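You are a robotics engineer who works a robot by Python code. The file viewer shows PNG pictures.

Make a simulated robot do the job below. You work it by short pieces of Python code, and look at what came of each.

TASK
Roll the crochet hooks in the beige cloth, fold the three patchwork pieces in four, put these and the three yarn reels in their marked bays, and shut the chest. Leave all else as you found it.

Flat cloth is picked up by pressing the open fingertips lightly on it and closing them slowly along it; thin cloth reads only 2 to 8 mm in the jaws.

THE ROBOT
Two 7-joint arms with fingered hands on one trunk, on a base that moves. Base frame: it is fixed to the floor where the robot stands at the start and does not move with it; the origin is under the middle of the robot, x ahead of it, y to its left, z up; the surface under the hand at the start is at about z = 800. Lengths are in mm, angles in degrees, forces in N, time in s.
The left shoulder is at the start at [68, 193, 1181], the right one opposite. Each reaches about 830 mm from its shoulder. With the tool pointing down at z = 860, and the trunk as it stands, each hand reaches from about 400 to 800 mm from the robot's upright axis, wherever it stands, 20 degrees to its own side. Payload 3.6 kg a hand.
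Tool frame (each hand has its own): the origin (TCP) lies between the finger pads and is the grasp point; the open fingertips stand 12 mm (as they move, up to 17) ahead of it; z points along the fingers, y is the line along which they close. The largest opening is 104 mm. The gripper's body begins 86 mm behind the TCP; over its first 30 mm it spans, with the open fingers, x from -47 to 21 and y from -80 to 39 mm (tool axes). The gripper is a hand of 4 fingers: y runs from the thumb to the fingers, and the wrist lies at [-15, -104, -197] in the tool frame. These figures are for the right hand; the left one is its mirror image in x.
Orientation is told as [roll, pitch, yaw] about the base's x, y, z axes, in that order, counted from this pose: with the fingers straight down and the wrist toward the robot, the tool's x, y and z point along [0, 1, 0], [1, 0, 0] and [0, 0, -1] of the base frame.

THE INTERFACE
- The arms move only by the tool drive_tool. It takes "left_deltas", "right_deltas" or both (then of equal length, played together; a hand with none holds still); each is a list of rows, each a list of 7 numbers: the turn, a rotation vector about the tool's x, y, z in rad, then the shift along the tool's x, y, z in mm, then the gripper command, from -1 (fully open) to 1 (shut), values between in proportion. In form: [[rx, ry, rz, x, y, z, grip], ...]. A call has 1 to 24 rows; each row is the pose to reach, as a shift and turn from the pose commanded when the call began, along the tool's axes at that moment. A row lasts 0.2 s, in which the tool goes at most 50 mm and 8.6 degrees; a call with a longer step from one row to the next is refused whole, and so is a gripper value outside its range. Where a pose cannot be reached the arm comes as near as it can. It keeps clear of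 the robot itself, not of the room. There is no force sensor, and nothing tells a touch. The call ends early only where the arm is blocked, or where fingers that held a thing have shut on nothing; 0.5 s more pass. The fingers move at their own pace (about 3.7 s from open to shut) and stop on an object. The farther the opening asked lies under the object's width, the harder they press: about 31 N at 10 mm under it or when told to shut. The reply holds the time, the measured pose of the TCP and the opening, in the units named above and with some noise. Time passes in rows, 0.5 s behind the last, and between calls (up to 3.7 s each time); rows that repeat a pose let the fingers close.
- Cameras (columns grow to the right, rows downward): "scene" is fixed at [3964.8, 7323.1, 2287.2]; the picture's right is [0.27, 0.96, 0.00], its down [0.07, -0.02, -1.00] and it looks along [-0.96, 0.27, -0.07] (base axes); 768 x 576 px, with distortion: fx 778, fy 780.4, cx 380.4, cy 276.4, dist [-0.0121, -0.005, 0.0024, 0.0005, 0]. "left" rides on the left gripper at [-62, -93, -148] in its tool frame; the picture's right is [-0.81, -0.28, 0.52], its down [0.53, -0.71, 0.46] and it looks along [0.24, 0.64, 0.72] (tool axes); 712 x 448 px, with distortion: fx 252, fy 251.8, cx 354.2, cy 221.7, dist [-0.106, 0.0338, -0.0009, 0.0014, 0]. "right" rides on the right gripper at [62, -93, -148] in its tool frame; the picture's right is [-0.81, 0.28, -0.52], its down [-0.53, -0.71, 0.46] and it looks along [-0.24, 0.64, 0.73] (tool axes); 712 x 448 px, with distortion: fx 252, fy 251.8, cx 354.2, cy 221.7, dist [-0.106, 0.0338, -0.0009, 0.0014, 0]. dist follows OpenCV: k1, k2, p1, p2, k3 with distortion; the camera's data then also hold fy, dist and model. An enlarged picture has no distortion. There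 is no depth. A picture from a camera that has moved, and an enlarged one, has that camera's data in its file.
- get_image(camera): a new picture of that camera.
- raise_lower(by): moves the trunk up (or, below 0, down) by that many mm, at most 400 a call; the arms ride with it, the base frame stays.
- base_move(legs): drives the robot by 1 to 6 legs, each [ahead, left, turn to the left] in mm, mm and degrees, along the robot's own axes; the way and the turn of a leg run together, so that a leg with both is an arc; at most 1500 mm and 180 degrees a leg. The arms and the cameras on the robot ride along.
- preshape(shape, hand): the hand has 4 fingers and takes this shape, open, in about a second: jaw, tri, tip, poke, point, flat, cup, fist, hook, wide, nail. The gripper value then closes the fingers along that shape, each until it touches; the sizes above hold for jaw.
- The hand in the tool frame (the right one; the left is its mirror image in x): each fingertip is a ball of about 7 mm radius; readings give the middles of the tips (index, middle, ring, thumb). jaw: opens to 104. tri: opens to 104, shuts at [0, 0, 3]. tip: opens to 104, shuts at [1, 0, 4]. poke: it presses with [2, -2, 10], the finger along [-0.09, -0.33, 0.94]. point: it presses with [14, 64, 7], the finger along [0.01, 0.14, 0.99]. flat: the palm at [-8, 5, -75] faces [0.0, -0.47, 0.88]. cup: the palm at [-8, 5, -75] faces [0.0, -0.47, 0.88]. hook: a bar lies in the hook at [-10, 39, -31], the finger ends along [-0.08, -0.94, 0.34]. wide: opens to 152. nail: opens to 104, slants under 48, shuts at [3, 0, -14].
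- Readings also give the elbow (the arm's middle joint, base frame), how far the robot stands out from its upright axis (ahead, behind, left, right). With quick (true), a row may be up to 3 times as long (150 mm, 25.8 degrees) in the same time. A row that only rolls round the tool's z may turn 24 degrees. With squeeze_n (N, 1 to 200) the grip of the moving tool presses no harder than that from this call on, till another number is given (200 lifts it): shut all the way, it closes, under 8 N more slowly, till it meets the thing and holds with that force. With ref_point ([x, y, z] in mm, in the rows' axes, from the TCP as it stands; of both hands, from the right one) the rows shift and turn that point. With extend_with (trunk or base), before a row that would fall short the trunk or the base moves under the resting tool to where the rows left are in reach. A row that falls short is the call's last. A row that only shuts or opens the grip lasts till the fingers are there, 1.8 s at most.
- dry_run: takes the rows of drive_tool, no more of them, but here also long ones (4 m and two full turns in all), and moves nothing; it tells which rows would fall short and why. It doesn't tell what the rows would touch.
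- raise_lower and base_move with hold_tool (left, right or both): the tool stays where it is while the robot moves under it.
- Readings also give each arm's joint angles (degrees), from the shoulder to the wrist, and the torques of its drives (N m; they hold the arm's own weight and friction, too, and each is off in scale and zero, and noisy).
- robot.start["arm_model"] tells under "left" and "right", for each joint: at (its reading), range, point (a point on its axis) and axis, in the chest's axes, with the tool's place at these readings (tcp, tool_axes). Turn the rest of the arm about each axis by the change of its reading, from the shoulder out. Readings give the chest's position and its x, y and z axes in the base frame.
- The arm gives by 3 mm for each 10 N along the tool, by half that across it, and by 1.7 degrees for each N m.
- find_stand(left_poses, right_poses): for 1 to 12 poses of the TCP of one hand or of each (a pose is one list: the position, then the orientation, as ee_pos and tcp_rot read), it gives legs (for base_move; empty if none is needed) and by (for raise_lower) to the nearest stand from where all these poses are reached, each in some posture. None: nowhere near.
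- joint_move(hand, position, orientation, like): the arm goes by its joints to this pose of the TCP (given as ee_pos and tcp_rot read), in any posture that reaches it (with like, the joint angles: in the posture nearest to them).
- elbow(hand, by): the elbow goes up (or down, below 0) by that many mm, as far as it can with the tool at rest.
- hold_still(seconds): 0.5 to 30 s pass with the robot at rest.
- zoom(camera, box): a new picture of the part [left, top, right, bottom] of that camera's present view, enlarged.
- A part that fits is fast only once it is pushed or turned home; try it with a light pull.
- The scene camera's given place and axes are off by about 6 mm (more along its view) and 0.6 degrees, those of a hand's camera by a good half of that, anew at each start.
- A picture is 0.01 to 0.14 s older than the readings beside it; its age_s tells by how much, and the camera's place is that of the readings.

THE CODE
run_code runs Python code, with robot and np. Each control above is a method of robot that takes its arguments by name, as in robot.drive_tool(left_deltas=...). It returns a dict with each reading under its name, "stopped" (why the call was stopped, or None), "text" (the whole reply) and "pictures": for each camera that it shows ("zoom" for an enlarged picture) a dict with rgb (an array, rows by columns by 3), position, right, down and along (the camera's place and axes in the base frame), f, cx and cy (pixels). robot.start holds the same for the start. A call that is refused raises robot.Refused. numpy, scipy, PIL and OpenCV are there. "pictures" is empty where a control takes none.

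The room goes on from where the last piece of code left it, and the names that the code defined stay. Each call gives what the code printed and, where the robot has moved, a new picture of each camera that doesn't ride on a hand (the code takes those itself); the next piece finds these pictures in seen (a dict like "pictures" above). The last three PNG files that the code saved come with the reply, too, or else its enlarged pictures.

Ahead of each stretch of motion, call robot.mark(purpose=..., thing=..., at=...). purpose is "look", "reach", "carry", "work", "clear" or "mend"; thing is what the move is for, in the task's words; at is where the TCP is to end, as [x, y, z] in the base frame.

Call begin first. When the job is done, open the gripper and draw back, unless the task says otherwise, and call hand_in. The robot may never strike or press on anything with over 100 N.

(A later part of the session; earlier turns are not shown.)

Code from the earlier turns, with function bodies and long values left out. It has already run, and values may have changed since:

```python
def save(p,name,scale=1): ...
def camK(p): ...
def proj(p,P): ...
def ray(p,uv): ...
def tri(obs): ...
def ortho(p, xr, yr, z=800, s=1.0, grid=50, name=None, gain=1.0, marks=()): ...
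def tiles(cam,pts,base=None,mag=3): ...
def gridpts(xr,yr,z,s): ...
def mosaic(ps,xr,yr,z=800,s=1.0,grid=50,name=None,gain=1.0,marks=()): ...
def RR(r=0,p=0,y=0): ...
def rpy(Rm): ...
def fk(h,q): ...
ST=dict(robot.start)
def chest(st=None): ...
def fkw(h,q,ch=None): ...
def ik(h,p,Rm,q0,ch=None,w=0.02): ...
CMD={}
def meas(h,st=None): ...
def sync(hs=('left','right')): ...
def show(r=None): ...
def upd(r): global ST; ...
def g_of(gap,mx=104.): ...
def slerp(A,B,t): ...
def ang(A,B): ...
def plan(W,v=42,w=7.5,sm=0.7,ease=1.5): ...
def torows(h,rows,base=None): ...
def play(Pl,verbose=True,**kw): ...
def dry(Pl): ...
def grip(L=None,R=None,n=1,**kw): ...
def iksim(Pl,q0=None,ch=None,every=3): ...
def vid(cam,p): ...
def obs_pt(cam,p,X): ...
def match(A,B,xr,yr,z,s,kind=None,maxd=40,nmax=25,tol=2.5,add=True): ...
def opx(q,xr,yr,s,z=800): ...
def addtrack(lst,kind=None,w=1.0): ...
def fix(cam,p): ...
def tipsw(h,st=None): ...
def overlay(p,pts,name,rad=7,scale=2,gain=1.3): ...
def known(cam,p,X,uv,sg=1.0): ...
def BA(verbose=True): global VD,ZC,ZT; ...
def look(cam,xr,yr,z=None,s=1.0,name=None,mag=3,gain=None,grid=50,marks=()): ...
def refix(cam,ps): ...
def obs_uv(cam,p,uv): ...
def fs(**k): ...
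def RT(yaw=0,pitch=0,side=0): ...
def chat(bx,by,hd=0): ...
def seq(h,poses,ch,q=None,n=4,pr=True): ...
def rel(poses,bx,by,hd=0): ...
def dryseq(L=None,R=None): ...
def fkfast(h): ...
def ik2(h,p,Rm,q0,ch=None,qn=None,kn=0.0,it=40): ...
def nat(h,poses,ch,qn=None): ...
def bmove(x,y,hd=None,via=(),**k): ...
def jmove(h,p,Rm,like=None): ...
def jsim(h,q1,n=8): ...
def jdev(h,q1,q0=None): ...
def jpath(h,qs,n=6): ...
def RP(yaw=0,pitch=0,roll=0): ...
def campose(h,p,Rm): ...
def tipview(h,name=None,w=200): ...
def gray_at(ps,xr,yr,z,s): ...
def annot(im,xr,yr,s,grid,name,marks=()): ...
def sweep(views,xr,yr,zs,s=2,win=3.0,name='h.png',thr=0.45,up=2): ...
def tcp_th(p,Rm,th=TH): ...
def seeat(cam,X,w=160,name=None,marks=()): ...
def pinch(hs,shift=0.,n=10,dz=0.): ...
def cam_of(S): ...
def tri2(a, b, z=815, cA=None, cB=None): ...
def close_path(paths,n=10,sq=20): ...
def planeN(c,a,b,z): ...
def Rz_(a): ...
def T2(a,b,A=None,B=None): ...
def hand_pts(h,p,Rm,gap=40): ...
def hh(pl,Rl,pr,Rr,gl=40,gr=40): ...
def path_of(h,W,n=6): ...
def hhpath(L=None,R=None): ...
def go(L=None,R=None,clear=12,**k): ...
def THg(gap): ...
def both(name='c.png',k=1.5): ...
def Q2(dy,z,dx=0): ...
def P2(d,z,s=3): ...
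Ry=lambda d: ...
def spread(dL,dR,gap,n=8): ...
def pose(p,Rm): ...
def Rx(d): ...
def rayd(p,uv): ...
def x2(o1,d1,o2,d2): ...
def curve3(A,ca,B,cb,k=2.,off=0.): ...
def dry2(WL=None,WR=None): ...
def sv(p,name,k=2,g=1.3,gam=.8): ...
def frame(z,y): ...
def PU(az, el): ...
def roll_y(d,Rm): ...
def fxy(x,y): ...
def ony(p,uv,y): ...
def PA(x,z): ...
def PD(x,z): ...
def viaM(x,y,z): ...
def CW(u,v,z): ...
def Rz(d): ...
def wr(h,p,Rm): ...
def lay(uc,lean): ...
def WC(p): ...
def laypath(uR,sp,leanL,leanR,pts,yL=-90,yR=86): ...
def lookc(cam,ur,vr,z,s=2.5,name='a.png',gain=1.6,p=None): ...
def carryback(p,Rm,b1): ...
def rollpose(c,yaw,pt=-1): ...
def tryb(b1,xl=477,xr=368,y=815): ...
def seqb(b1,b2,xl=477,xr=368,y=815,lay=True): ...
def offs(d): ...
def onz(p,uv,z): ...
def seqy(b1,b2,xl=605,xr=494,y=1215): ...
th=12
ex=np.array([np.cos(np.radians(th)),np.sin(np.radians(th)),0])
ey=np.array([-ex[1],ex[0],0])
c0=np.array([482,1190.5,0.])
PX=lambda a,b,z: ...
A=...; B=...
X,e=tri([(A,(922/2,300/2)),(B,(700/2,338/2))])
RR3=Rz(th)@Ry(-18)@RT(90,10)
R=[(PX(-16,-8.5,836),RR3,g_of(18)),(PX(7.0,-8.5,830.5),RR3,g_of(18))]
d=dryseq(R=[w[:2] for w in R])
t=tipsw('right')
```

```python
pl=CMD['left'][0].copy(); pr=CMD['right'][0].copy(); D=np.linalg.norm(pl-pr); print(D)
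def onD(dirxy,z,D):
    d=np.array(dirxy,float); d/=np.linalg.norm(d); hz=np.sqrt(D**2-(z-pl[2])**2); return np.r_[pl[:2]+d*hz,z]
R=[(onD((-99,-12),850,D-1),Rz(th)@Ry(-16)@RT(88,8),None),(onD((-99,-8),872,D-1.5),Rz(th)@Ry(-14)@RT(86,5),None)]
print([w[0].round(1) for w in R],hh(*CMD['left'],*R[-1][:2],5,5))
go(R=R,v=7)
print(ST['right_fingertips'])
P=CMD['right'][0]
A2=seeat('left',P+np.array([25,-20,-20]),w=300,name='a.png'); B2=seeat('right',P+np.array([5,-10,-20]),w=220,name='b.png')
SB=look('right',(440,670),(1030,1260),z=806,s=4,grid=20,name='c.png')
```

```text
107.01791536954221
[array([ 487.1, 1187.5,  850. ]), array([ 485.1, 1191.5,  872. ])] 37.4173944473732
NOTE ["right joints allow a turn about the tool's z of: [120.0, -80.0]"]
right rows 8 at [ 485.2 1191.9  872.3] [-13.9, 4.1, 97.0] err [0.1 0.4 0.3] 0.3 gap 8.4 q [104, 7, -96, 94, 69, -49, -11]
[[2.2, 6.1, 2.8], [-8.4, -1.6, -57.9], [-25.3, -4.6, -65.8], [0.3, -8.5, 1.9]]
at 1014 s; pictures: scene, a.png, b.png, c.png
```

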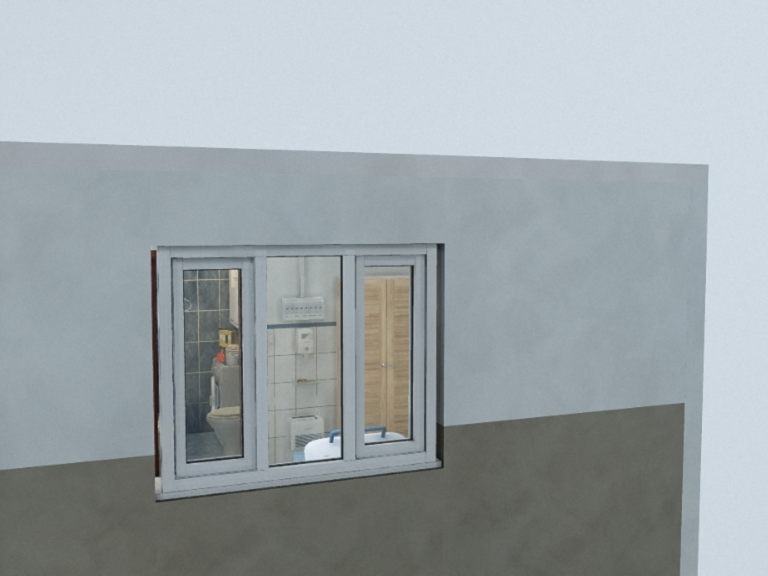

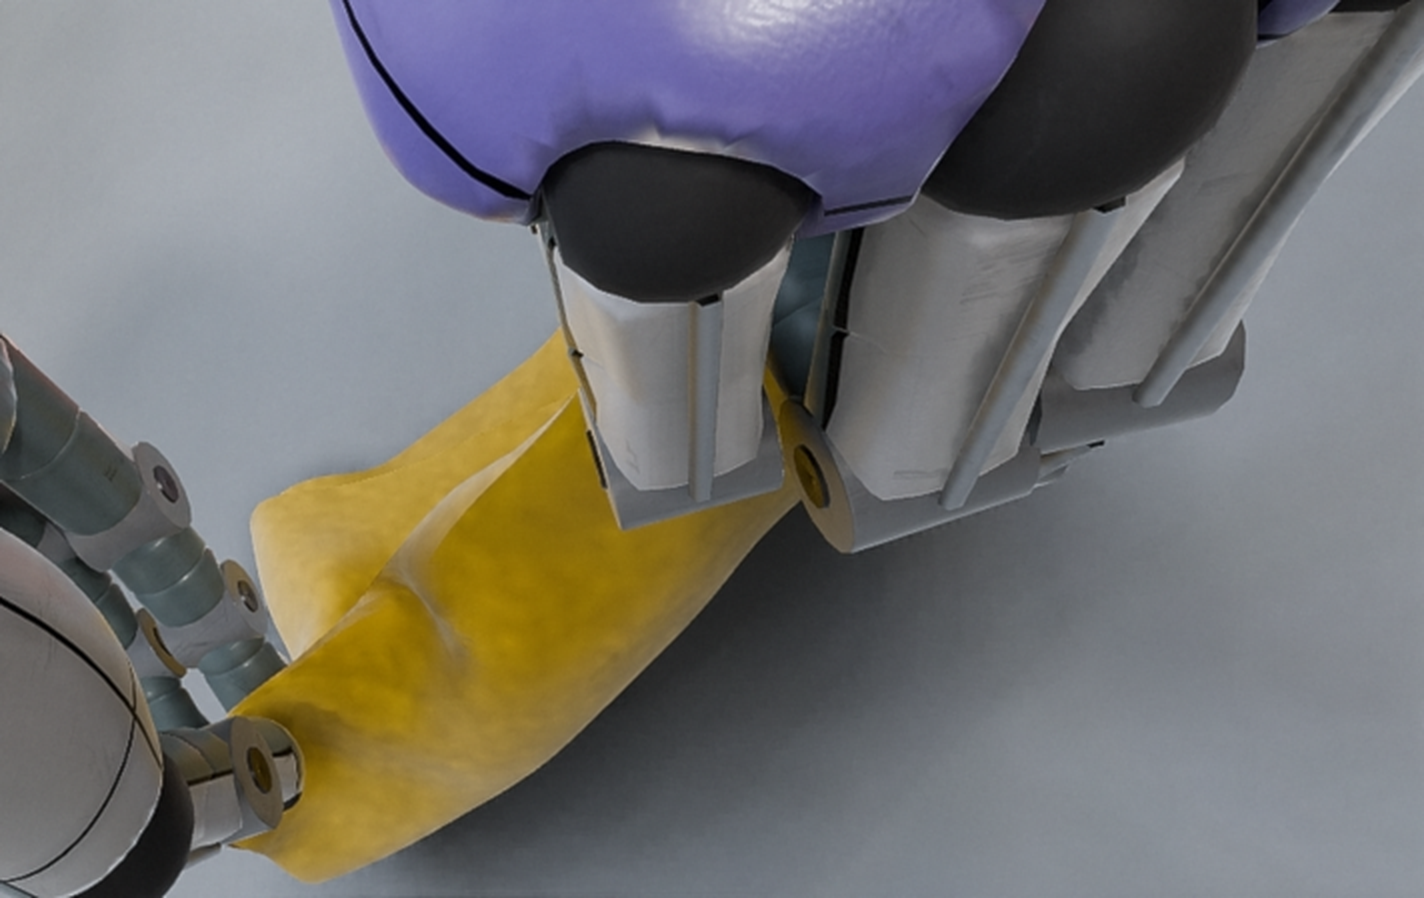

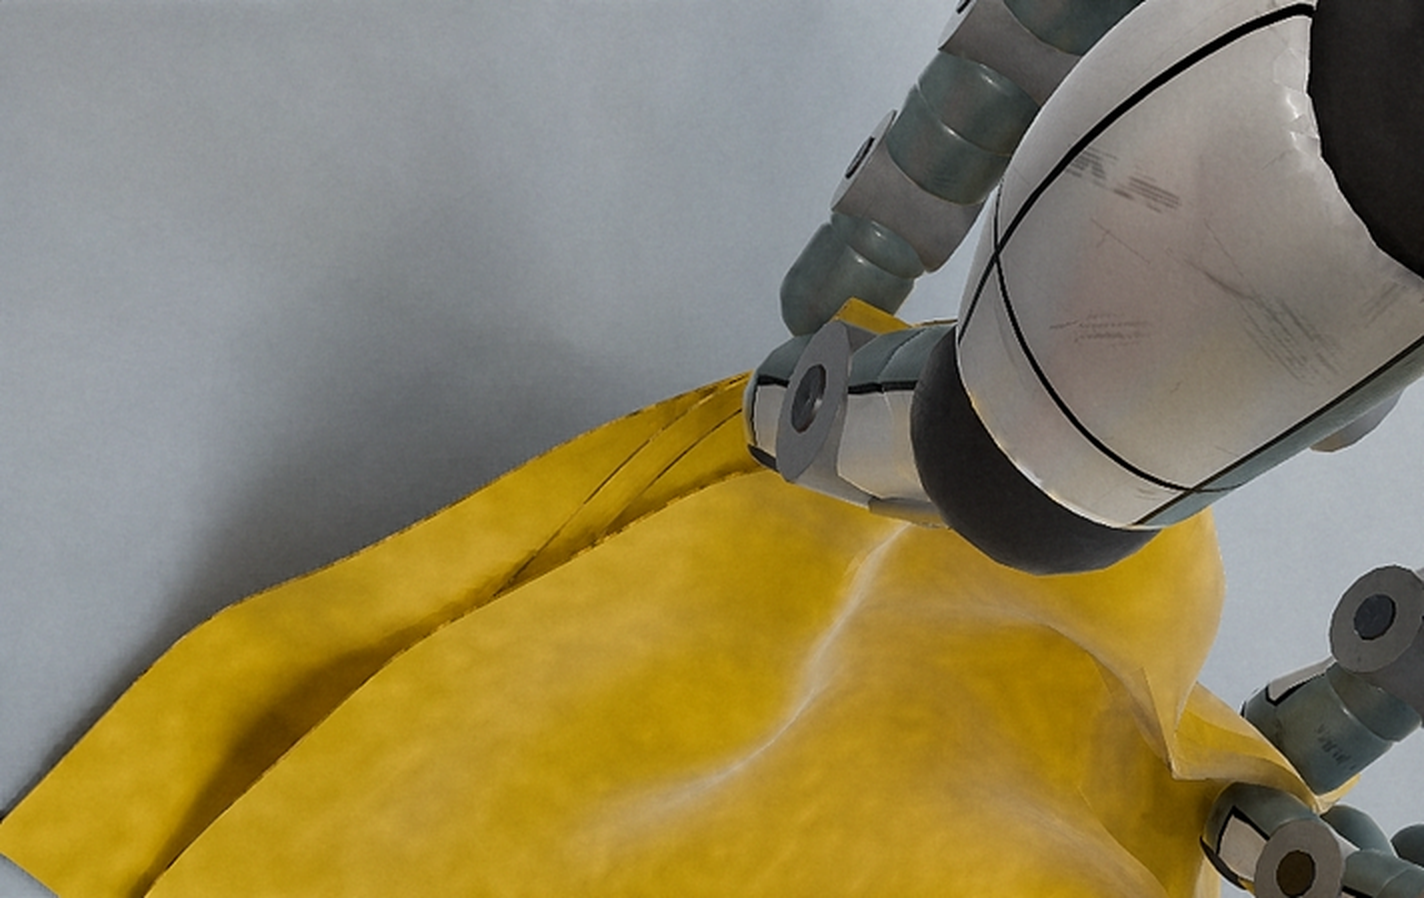

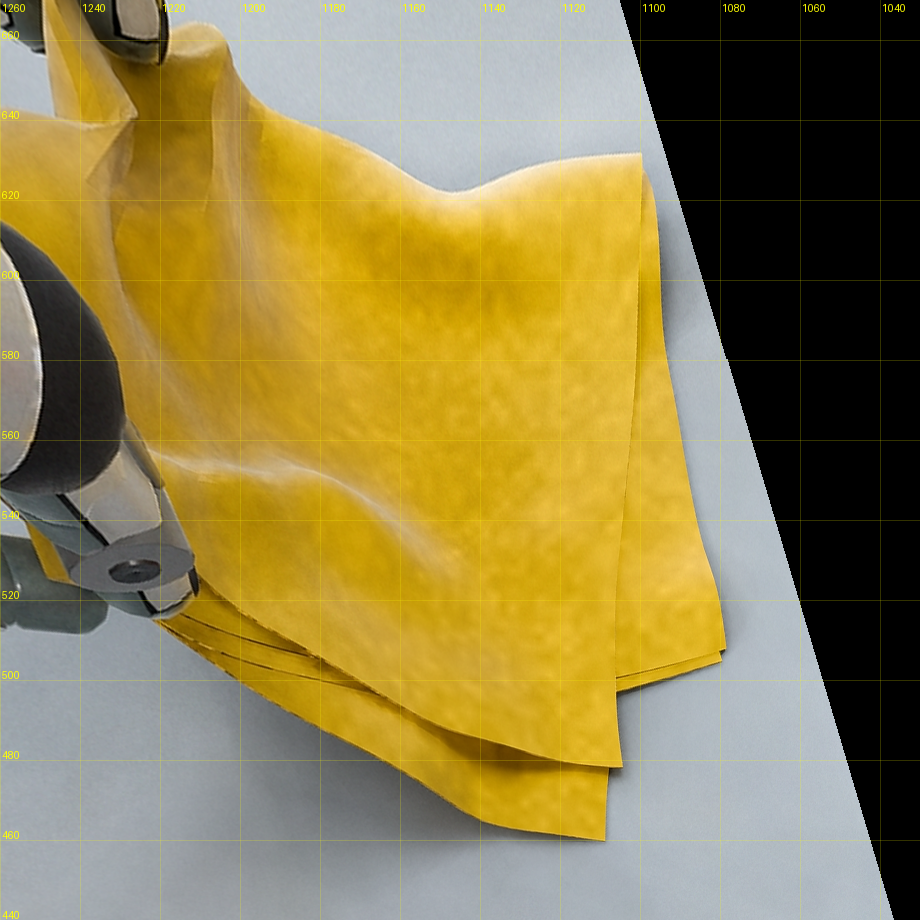

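```python
pl,Rl=CMD['left']; pr,Rr=CMD['right']
ds=[(0,-12,40),(2,-35,90),(6,-45,140)]
L=[(pl+np.array(d,float),Rl,None) for d in ds]; R=[(pr+np.array(d,float),Rr,None) for d in ds]
d=dryseq(L=[w[:2] for w in L],R=[w[:2] for w in R])
if 'every row is in reach' in d['text']:
    go(L=L,R=R,v=16)
    print(ST['right_fingertips'])
    P=CMD['right'][0]
    both('now.png',1.4)
    A2=seeat('left',P+np.array([45,0,-70]),w=260,name='a.png'); B2=seeat('right',P+np.array([25,0,-60]),w=230,name='b.png')
```

```text
every row is in reach
NOTE ["left joints allow a turn about the tool's z of: [140.0, -60.0]", "right joints allow a turn about the tool's z of: [150.0, -90.0]"]
left rows 11 at [ 596.3 1155.4 1010.2] [6.1, -3.4, -78.3] err [ 0.   0.4 -0.4] 0.2 gap 7.0 q [97, 49, -59, 95, 98, -71, -39]
right rows 11 at [ 490.8 1147.  1011.9] [-13.9, 4.1, 97.0] err [-0.3  0.5 -0.1] 0.3 gap 8.4 q [118, 16, -86, 103, 86, -59, -13]
[[2.2, 6.1, 2.8], [-8.4, -1.6, -57.9], [-25.3, -4.6, -65.8], [0.3, -8.5, 1.9]]
at 1018 s; pictures: scene, now.png, a.png, b.png
```

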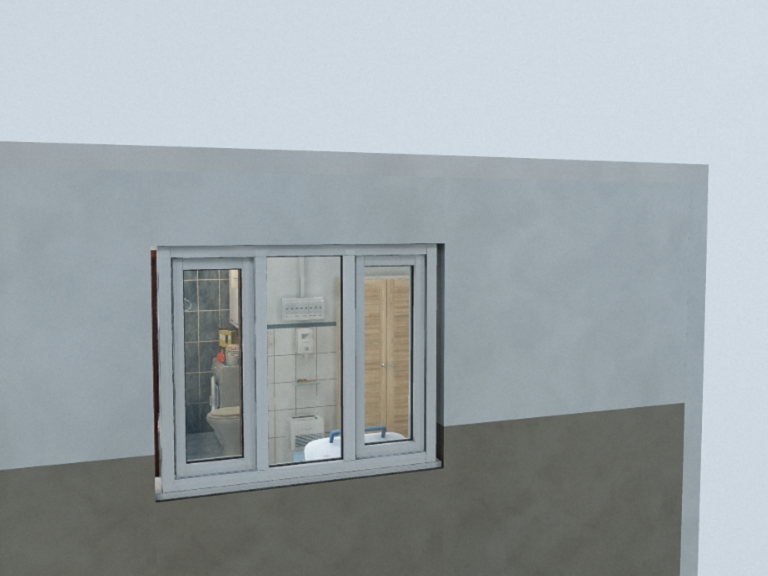

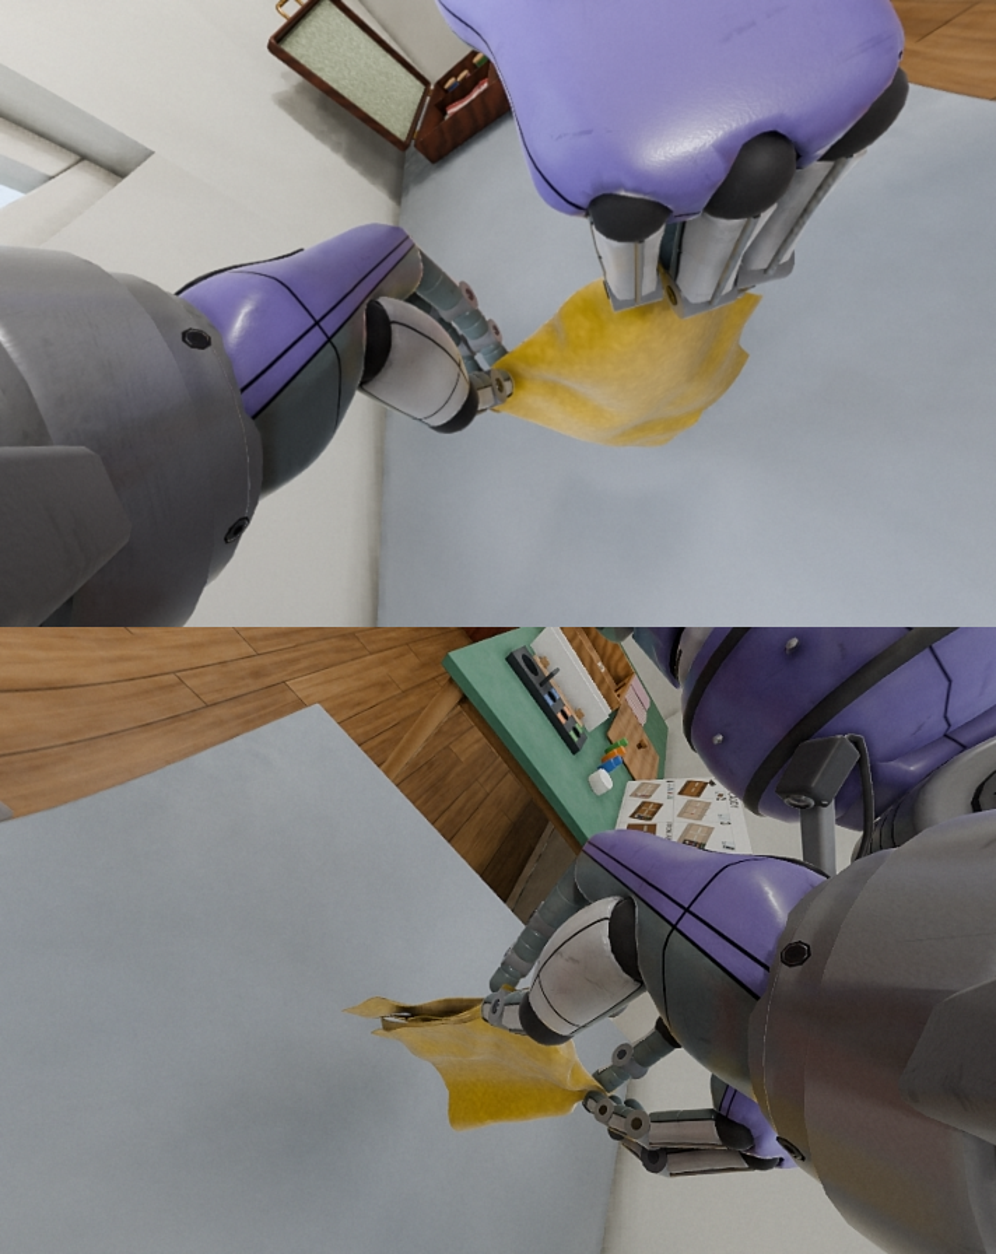

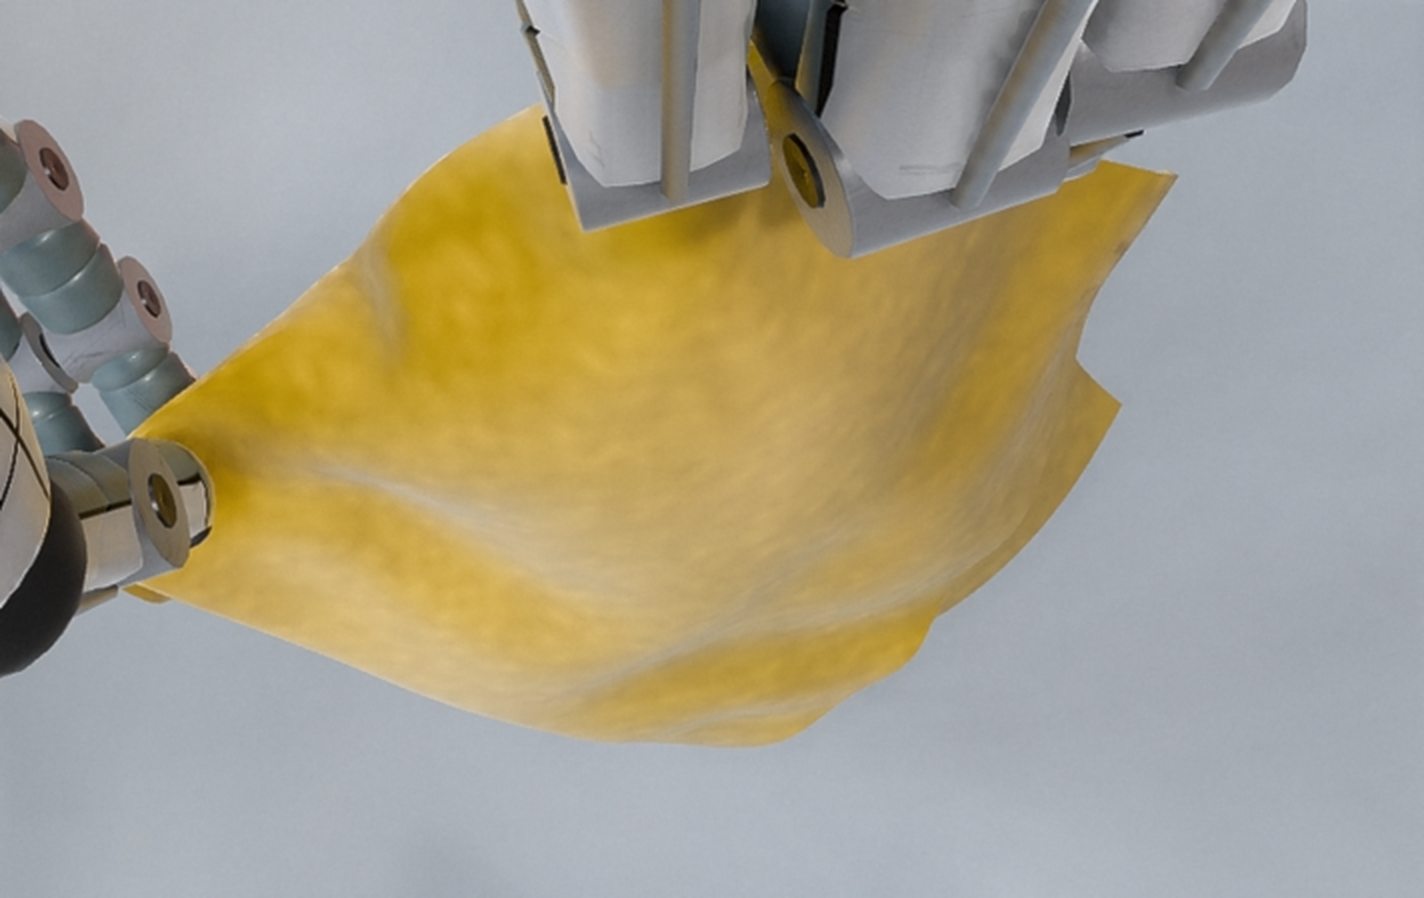

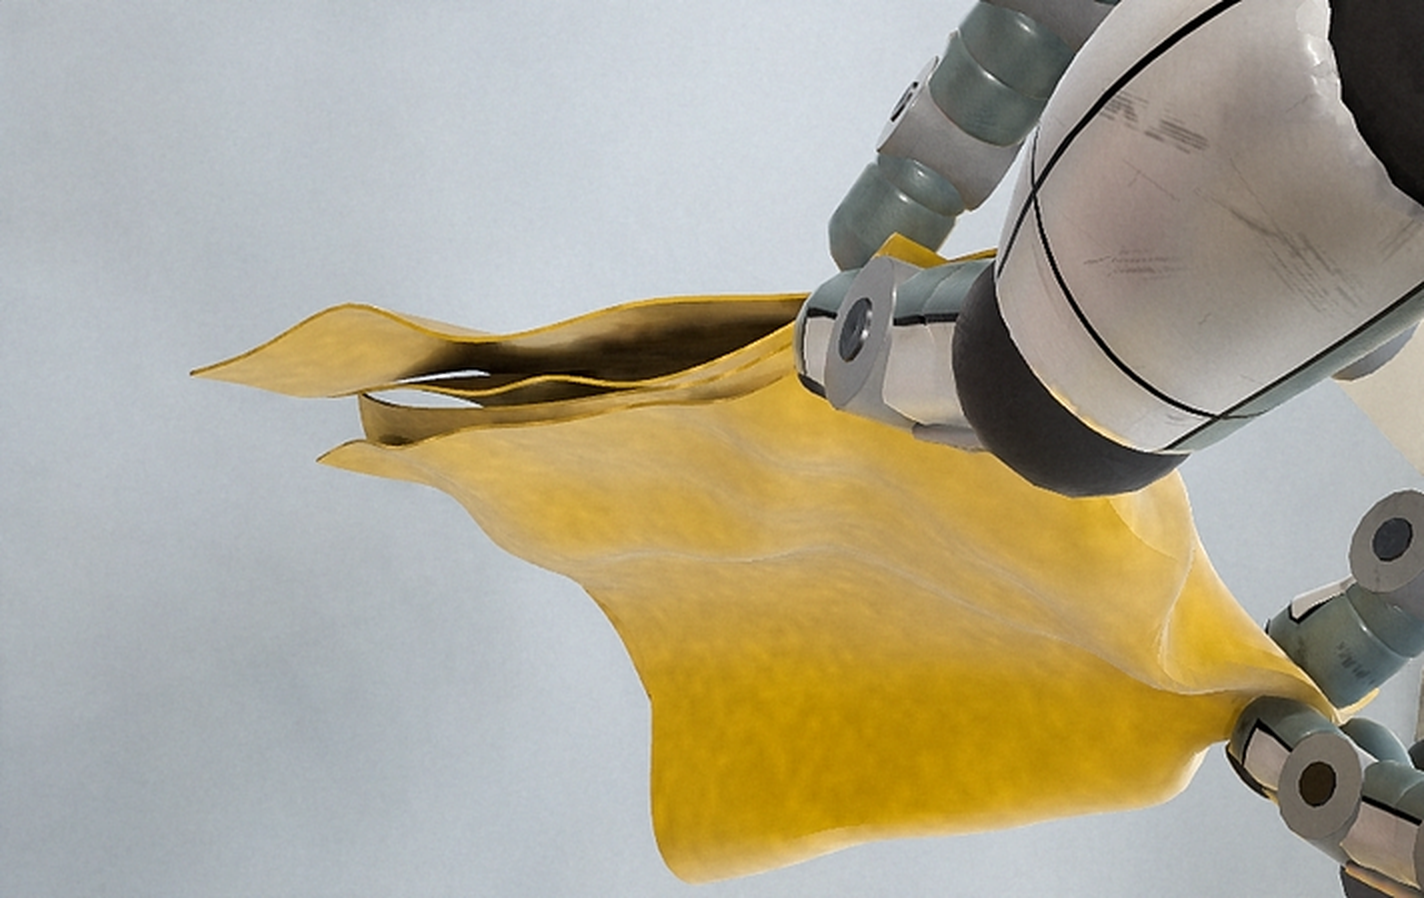

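```python
for n,a,b in [('outer bottom',(1177,175),(192,374)),('inner',(1121,405),(360,393)),('far tail',(790,742),(690,882))]:
    print(n,tri([(A2,np.array(a)/2),(B2,np.array(b)/2)]))
print(CMD['left'][0],CMD['right'][0])
B3=seeat('right',P,w=118,name='b.png'); A3=seeat('left',P+np.array([15,0,15]),w=150,name='a.png')
```

```text
outer bottom (array([ 454.6, 1116.1,  905.5]), [1.2, 1.2])
inner (array([ 480.6, 1139.8,  883.7]), [4.9, 4.9])
far tail (array([ 582.7, 1142.7,  854. ]), [41.8, 41.8])
[ 596.3 1155.  1010.6] [ 491.13417742 1146.50175171 1012.        ]
at 1018 s; pictures: b.png, a.png
```

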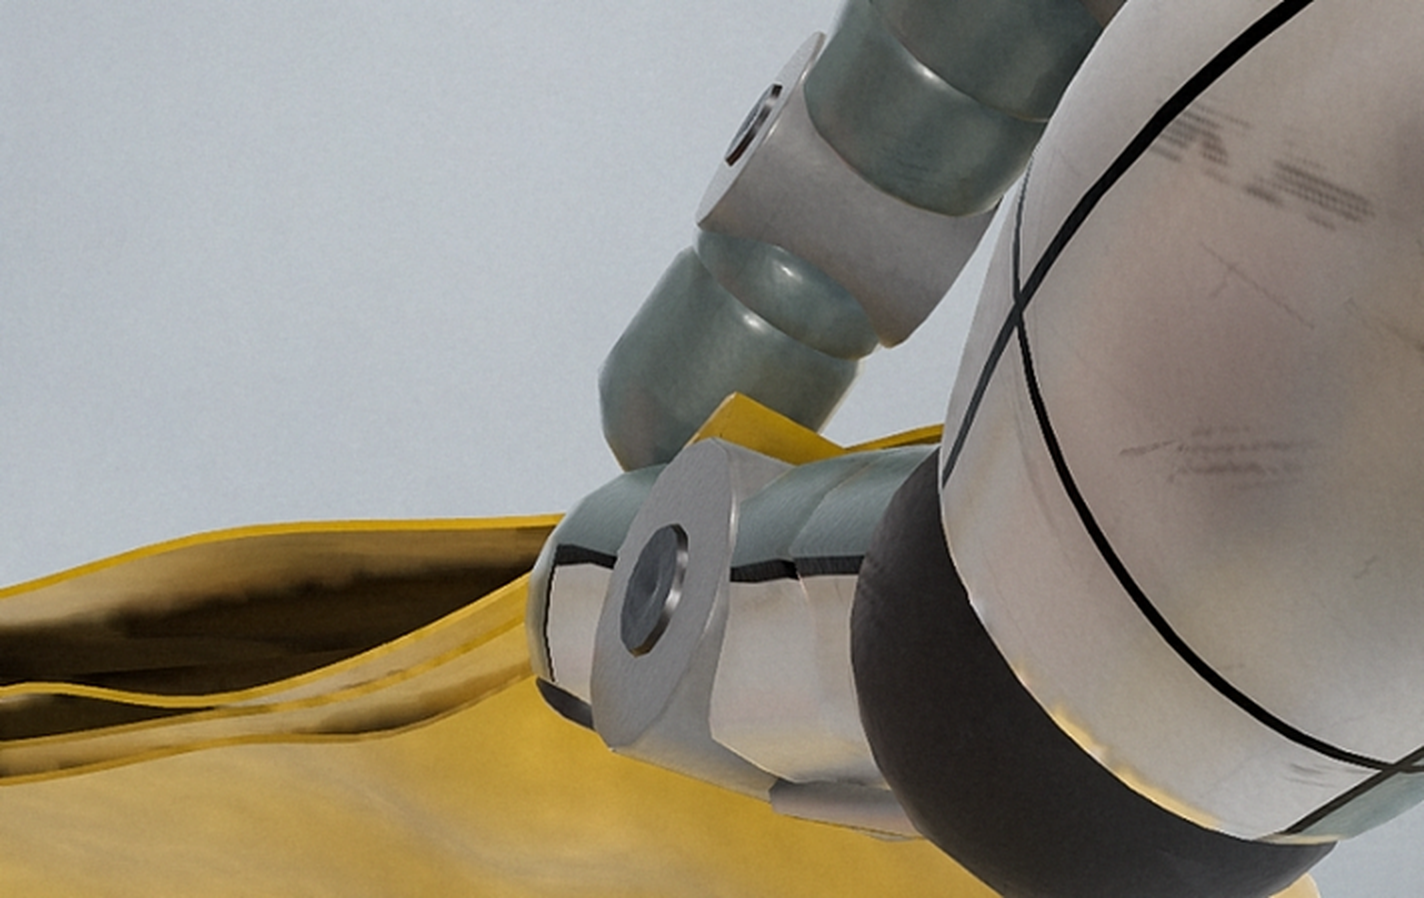

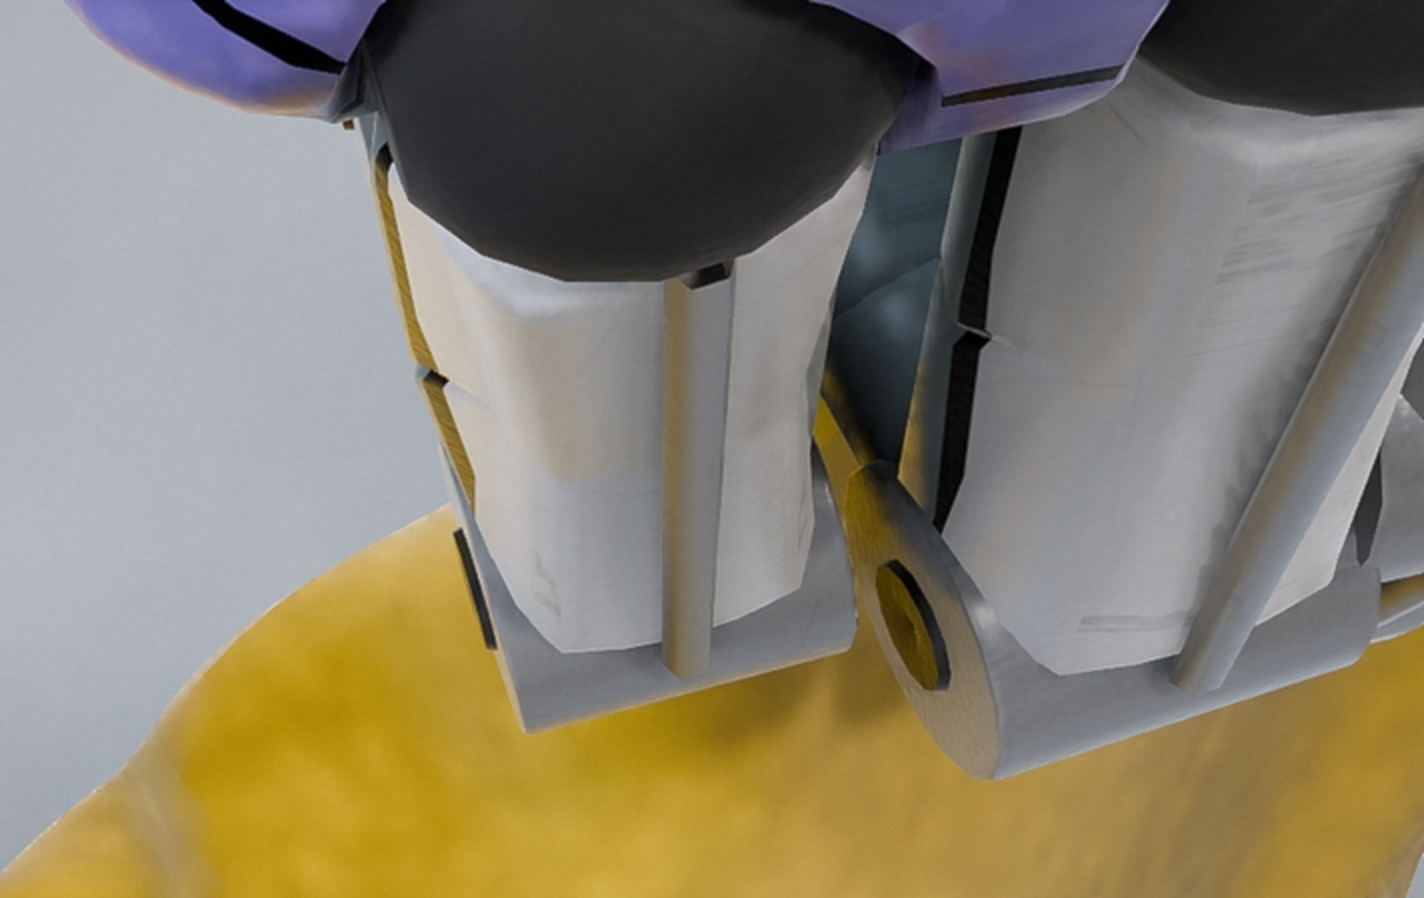

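```python
pr,Rr=CMD['right']
r=upd(robot.drive_tool(right_deltas=[[0,0,0,0,0,0,1.]]*3,squeeze_n=2))
print(r['stopped'],ST['right_finger_gap'],ST['right_fingertips'])
A2=seeat('left',P+np.array([45,0,-70]),w=260,name='a.png'); B2=seeat('right',P+np.array([25,0,-60]),w=230,name='b.png')
```

```text
None 4.6 [[1.5, 6.4, 2.8], [-8.5, -3.1, -54.3], [-24.7, -6.7, -62.0], [0.7, -9.9, 2.6]]
at 1020 s; pictures: scene, a.png, b.png
```

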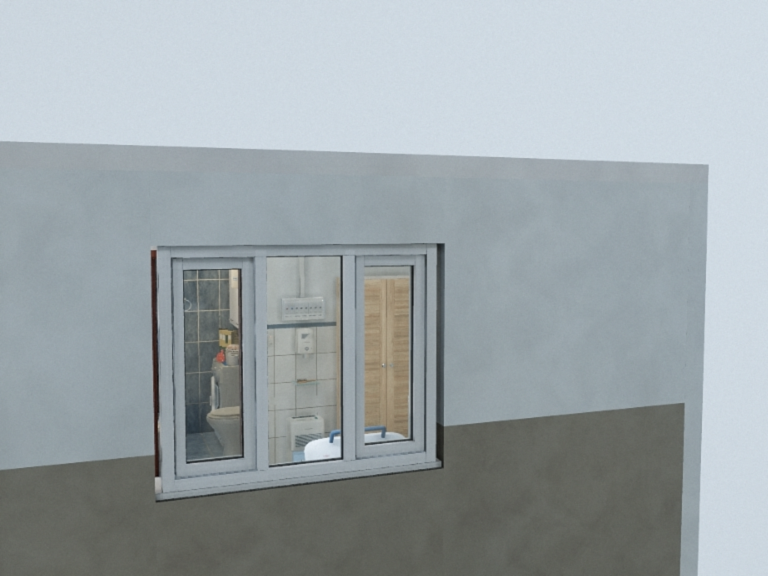

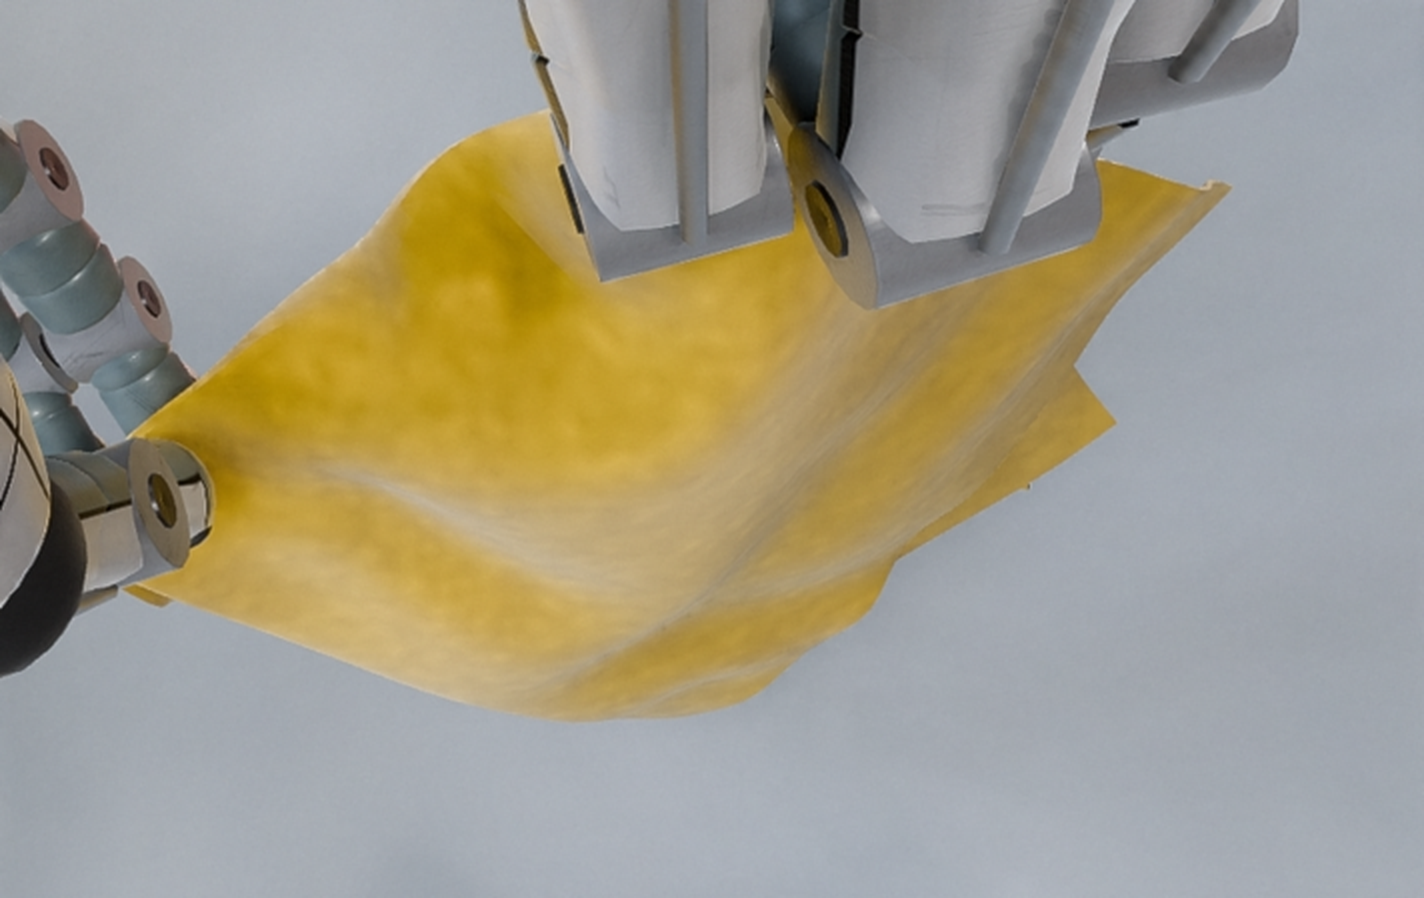

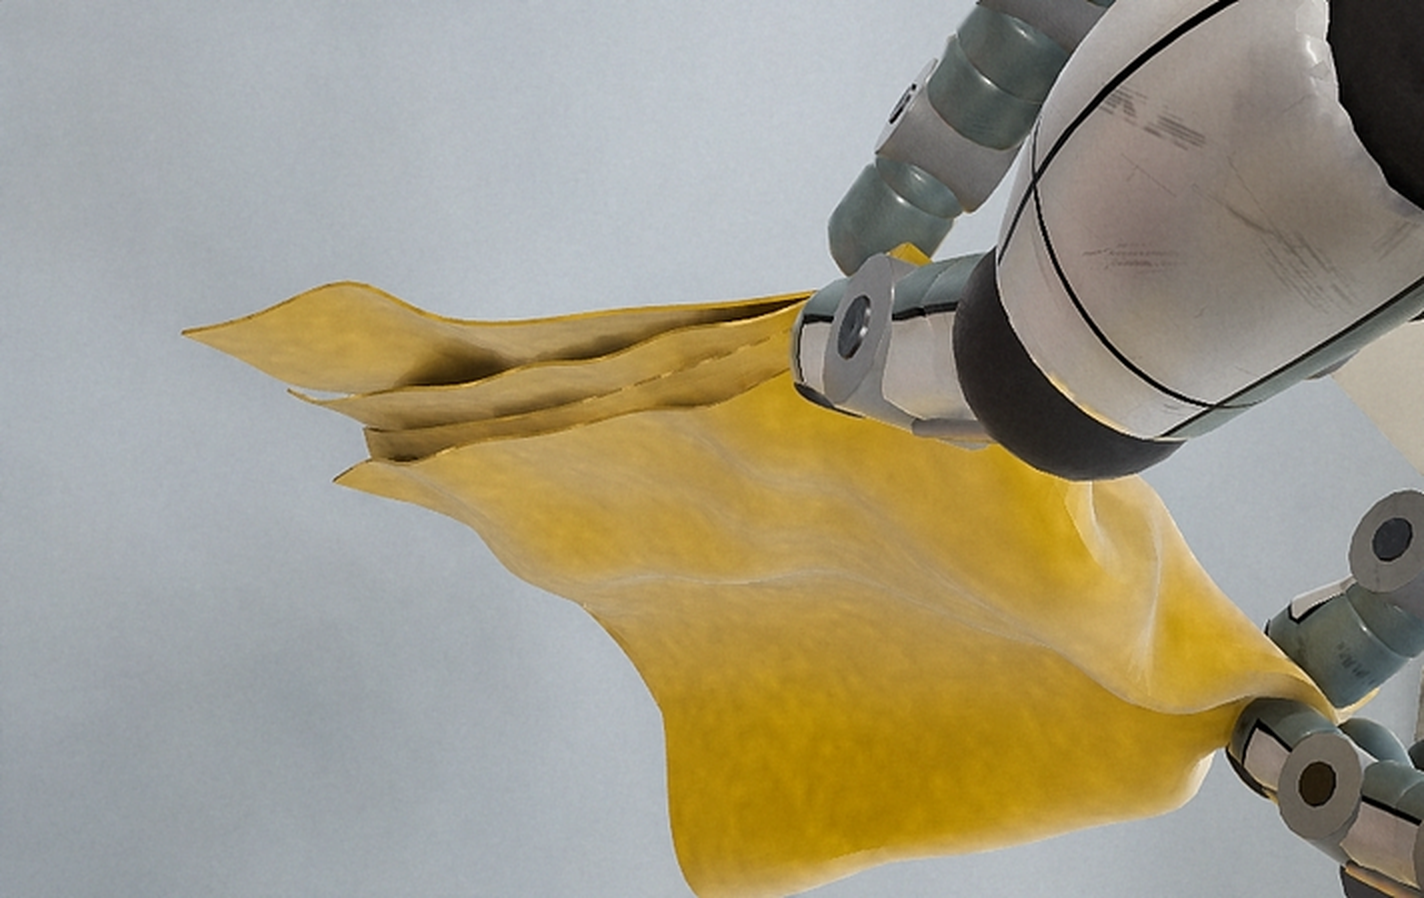

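```python
for n,a,b in [('outer bottom',(1230,187),(183,333)),('inner bottom',(1116,423),(289,391)),('inner top?',(1030,487),(364,429)),('outer top?',(1030,487),(334,482))]:
    print(n,tri([(A2,np.array(a)/2),(B2,np.array(b)/2)]))
print(CMD['left'][0],CMD['right'][0])
B3=seeat('right',P+np.array([20,0,0]),w=200,name='b.png')
```

```text
outer bottom (array([ 449.6, 1120.5,  903.7]), [1.4, 1.4])
inner bottom (array([ 478.4, 1137.1,  863.9]), [1.5, 1.5])
inner top? (array([ 496. , 1142.2,  859.4]), [1.5, 1.5])
outer top? (array([ 498.7, 1136.2,  846.4]), [4.7, 4.7])
[ 596.3 1155.  1010.6] [ 491.13417742 1146.50175171 1012.        ]
at 1020 s; pictures: b.png
```

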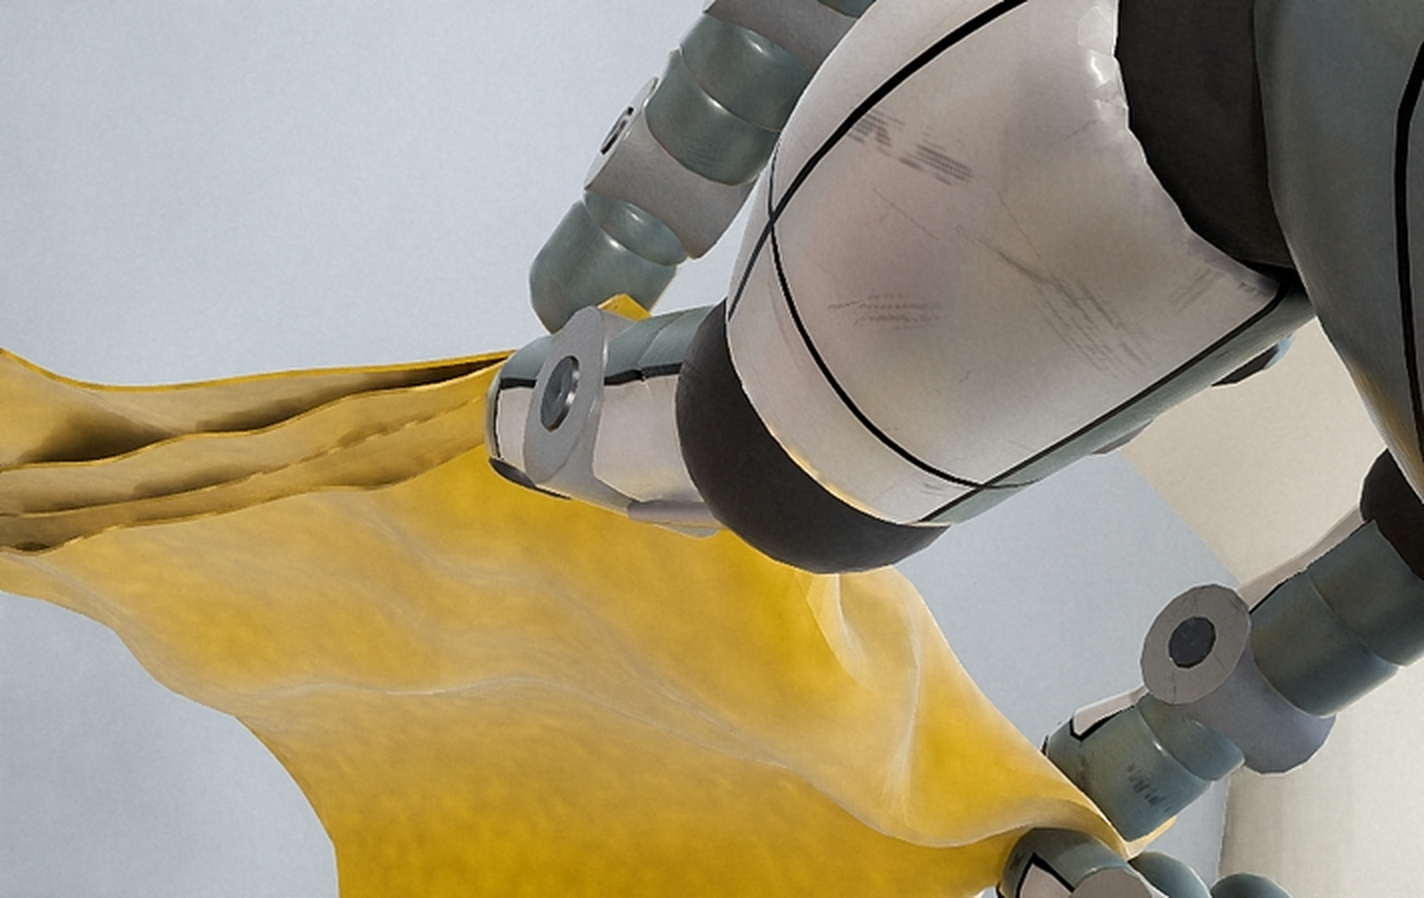

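```python
pl,Rl=CMD['left']; pr,Rr=CMD['right']
def HL(p,yaw=4): return Rz(yaw)@Ry(-6)@RT(-90,p)
def HR(p,yaw=4): return Rz(yaw)@Ry(-14)@RT(88,p)
pts=[(-5,965,8,-10),(-55,935,14,-20),(-105,895,14,-25),(-145,855,14,-25),(-170,826,12,-25)]
L=[(np.r_[pl[0],pl[1]+dy,z],HL(a),None) for dy,z,a,b in pts]; R=[(np.r_[pr[0],pr[1]+dy,z],HR(b),None) for dy,z,a,b in pts]
print([round(hh(a[0],a[1],b[0],b[1],5,5)) for a,b in zip(L,R)])
d=dryseq(L=[w[:2] for w in L],R=[w[:2] for w in R])
if 'every row is in reach' in d['text']:
    robot.mark(purpose='mend',thing='the folded yellow patchwork piece',at=[float(x) for x in L[-1][0]])
    go(L=L,R=R,v=16,squeeze_n=7)
    print(ST['right_fingertips'])
    both('now.png',1.4)
    SA=look('left',(430,660),(950,1180),z=806,s=4,grid=20,name='a.png')
    SB=look('right',(430,660),(950,1180),z=806,s=4,grid=20,name='b.png')
```

```text
[44, 44, 44, 44, 44]
every row is in reach
NOTE ["left joints allow a turn about the tool's z of: [50.0, -90.0]", "right joints allow a turn about the tool's z of: [30.0, -230.0]"]
left rows 19 at [596.4 985.3 825.5] [6.2, 11.9, -84.6] err [ 0.1  0.3 -0.5] 0.1 gap 3.2 q [92, 16, -78, 75, 74, -64, -32]
right rows 19 at [490.5 976.7 825.9] [-15.4, -24.3, 98.6] err [-0.6  0.2 -0.1] 0.4 gap 0.8 q [72, 50, -72, 101, 120, -36, -89]
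[[1.9, 4.6, 3.9], [-8.4, -2.3, -59.4], [-25.0, -4.2, -64.7], [-0.6, -9.1, 3.4]]
at 1025 s; pictures: scene, now.png, a.png, b.png
```

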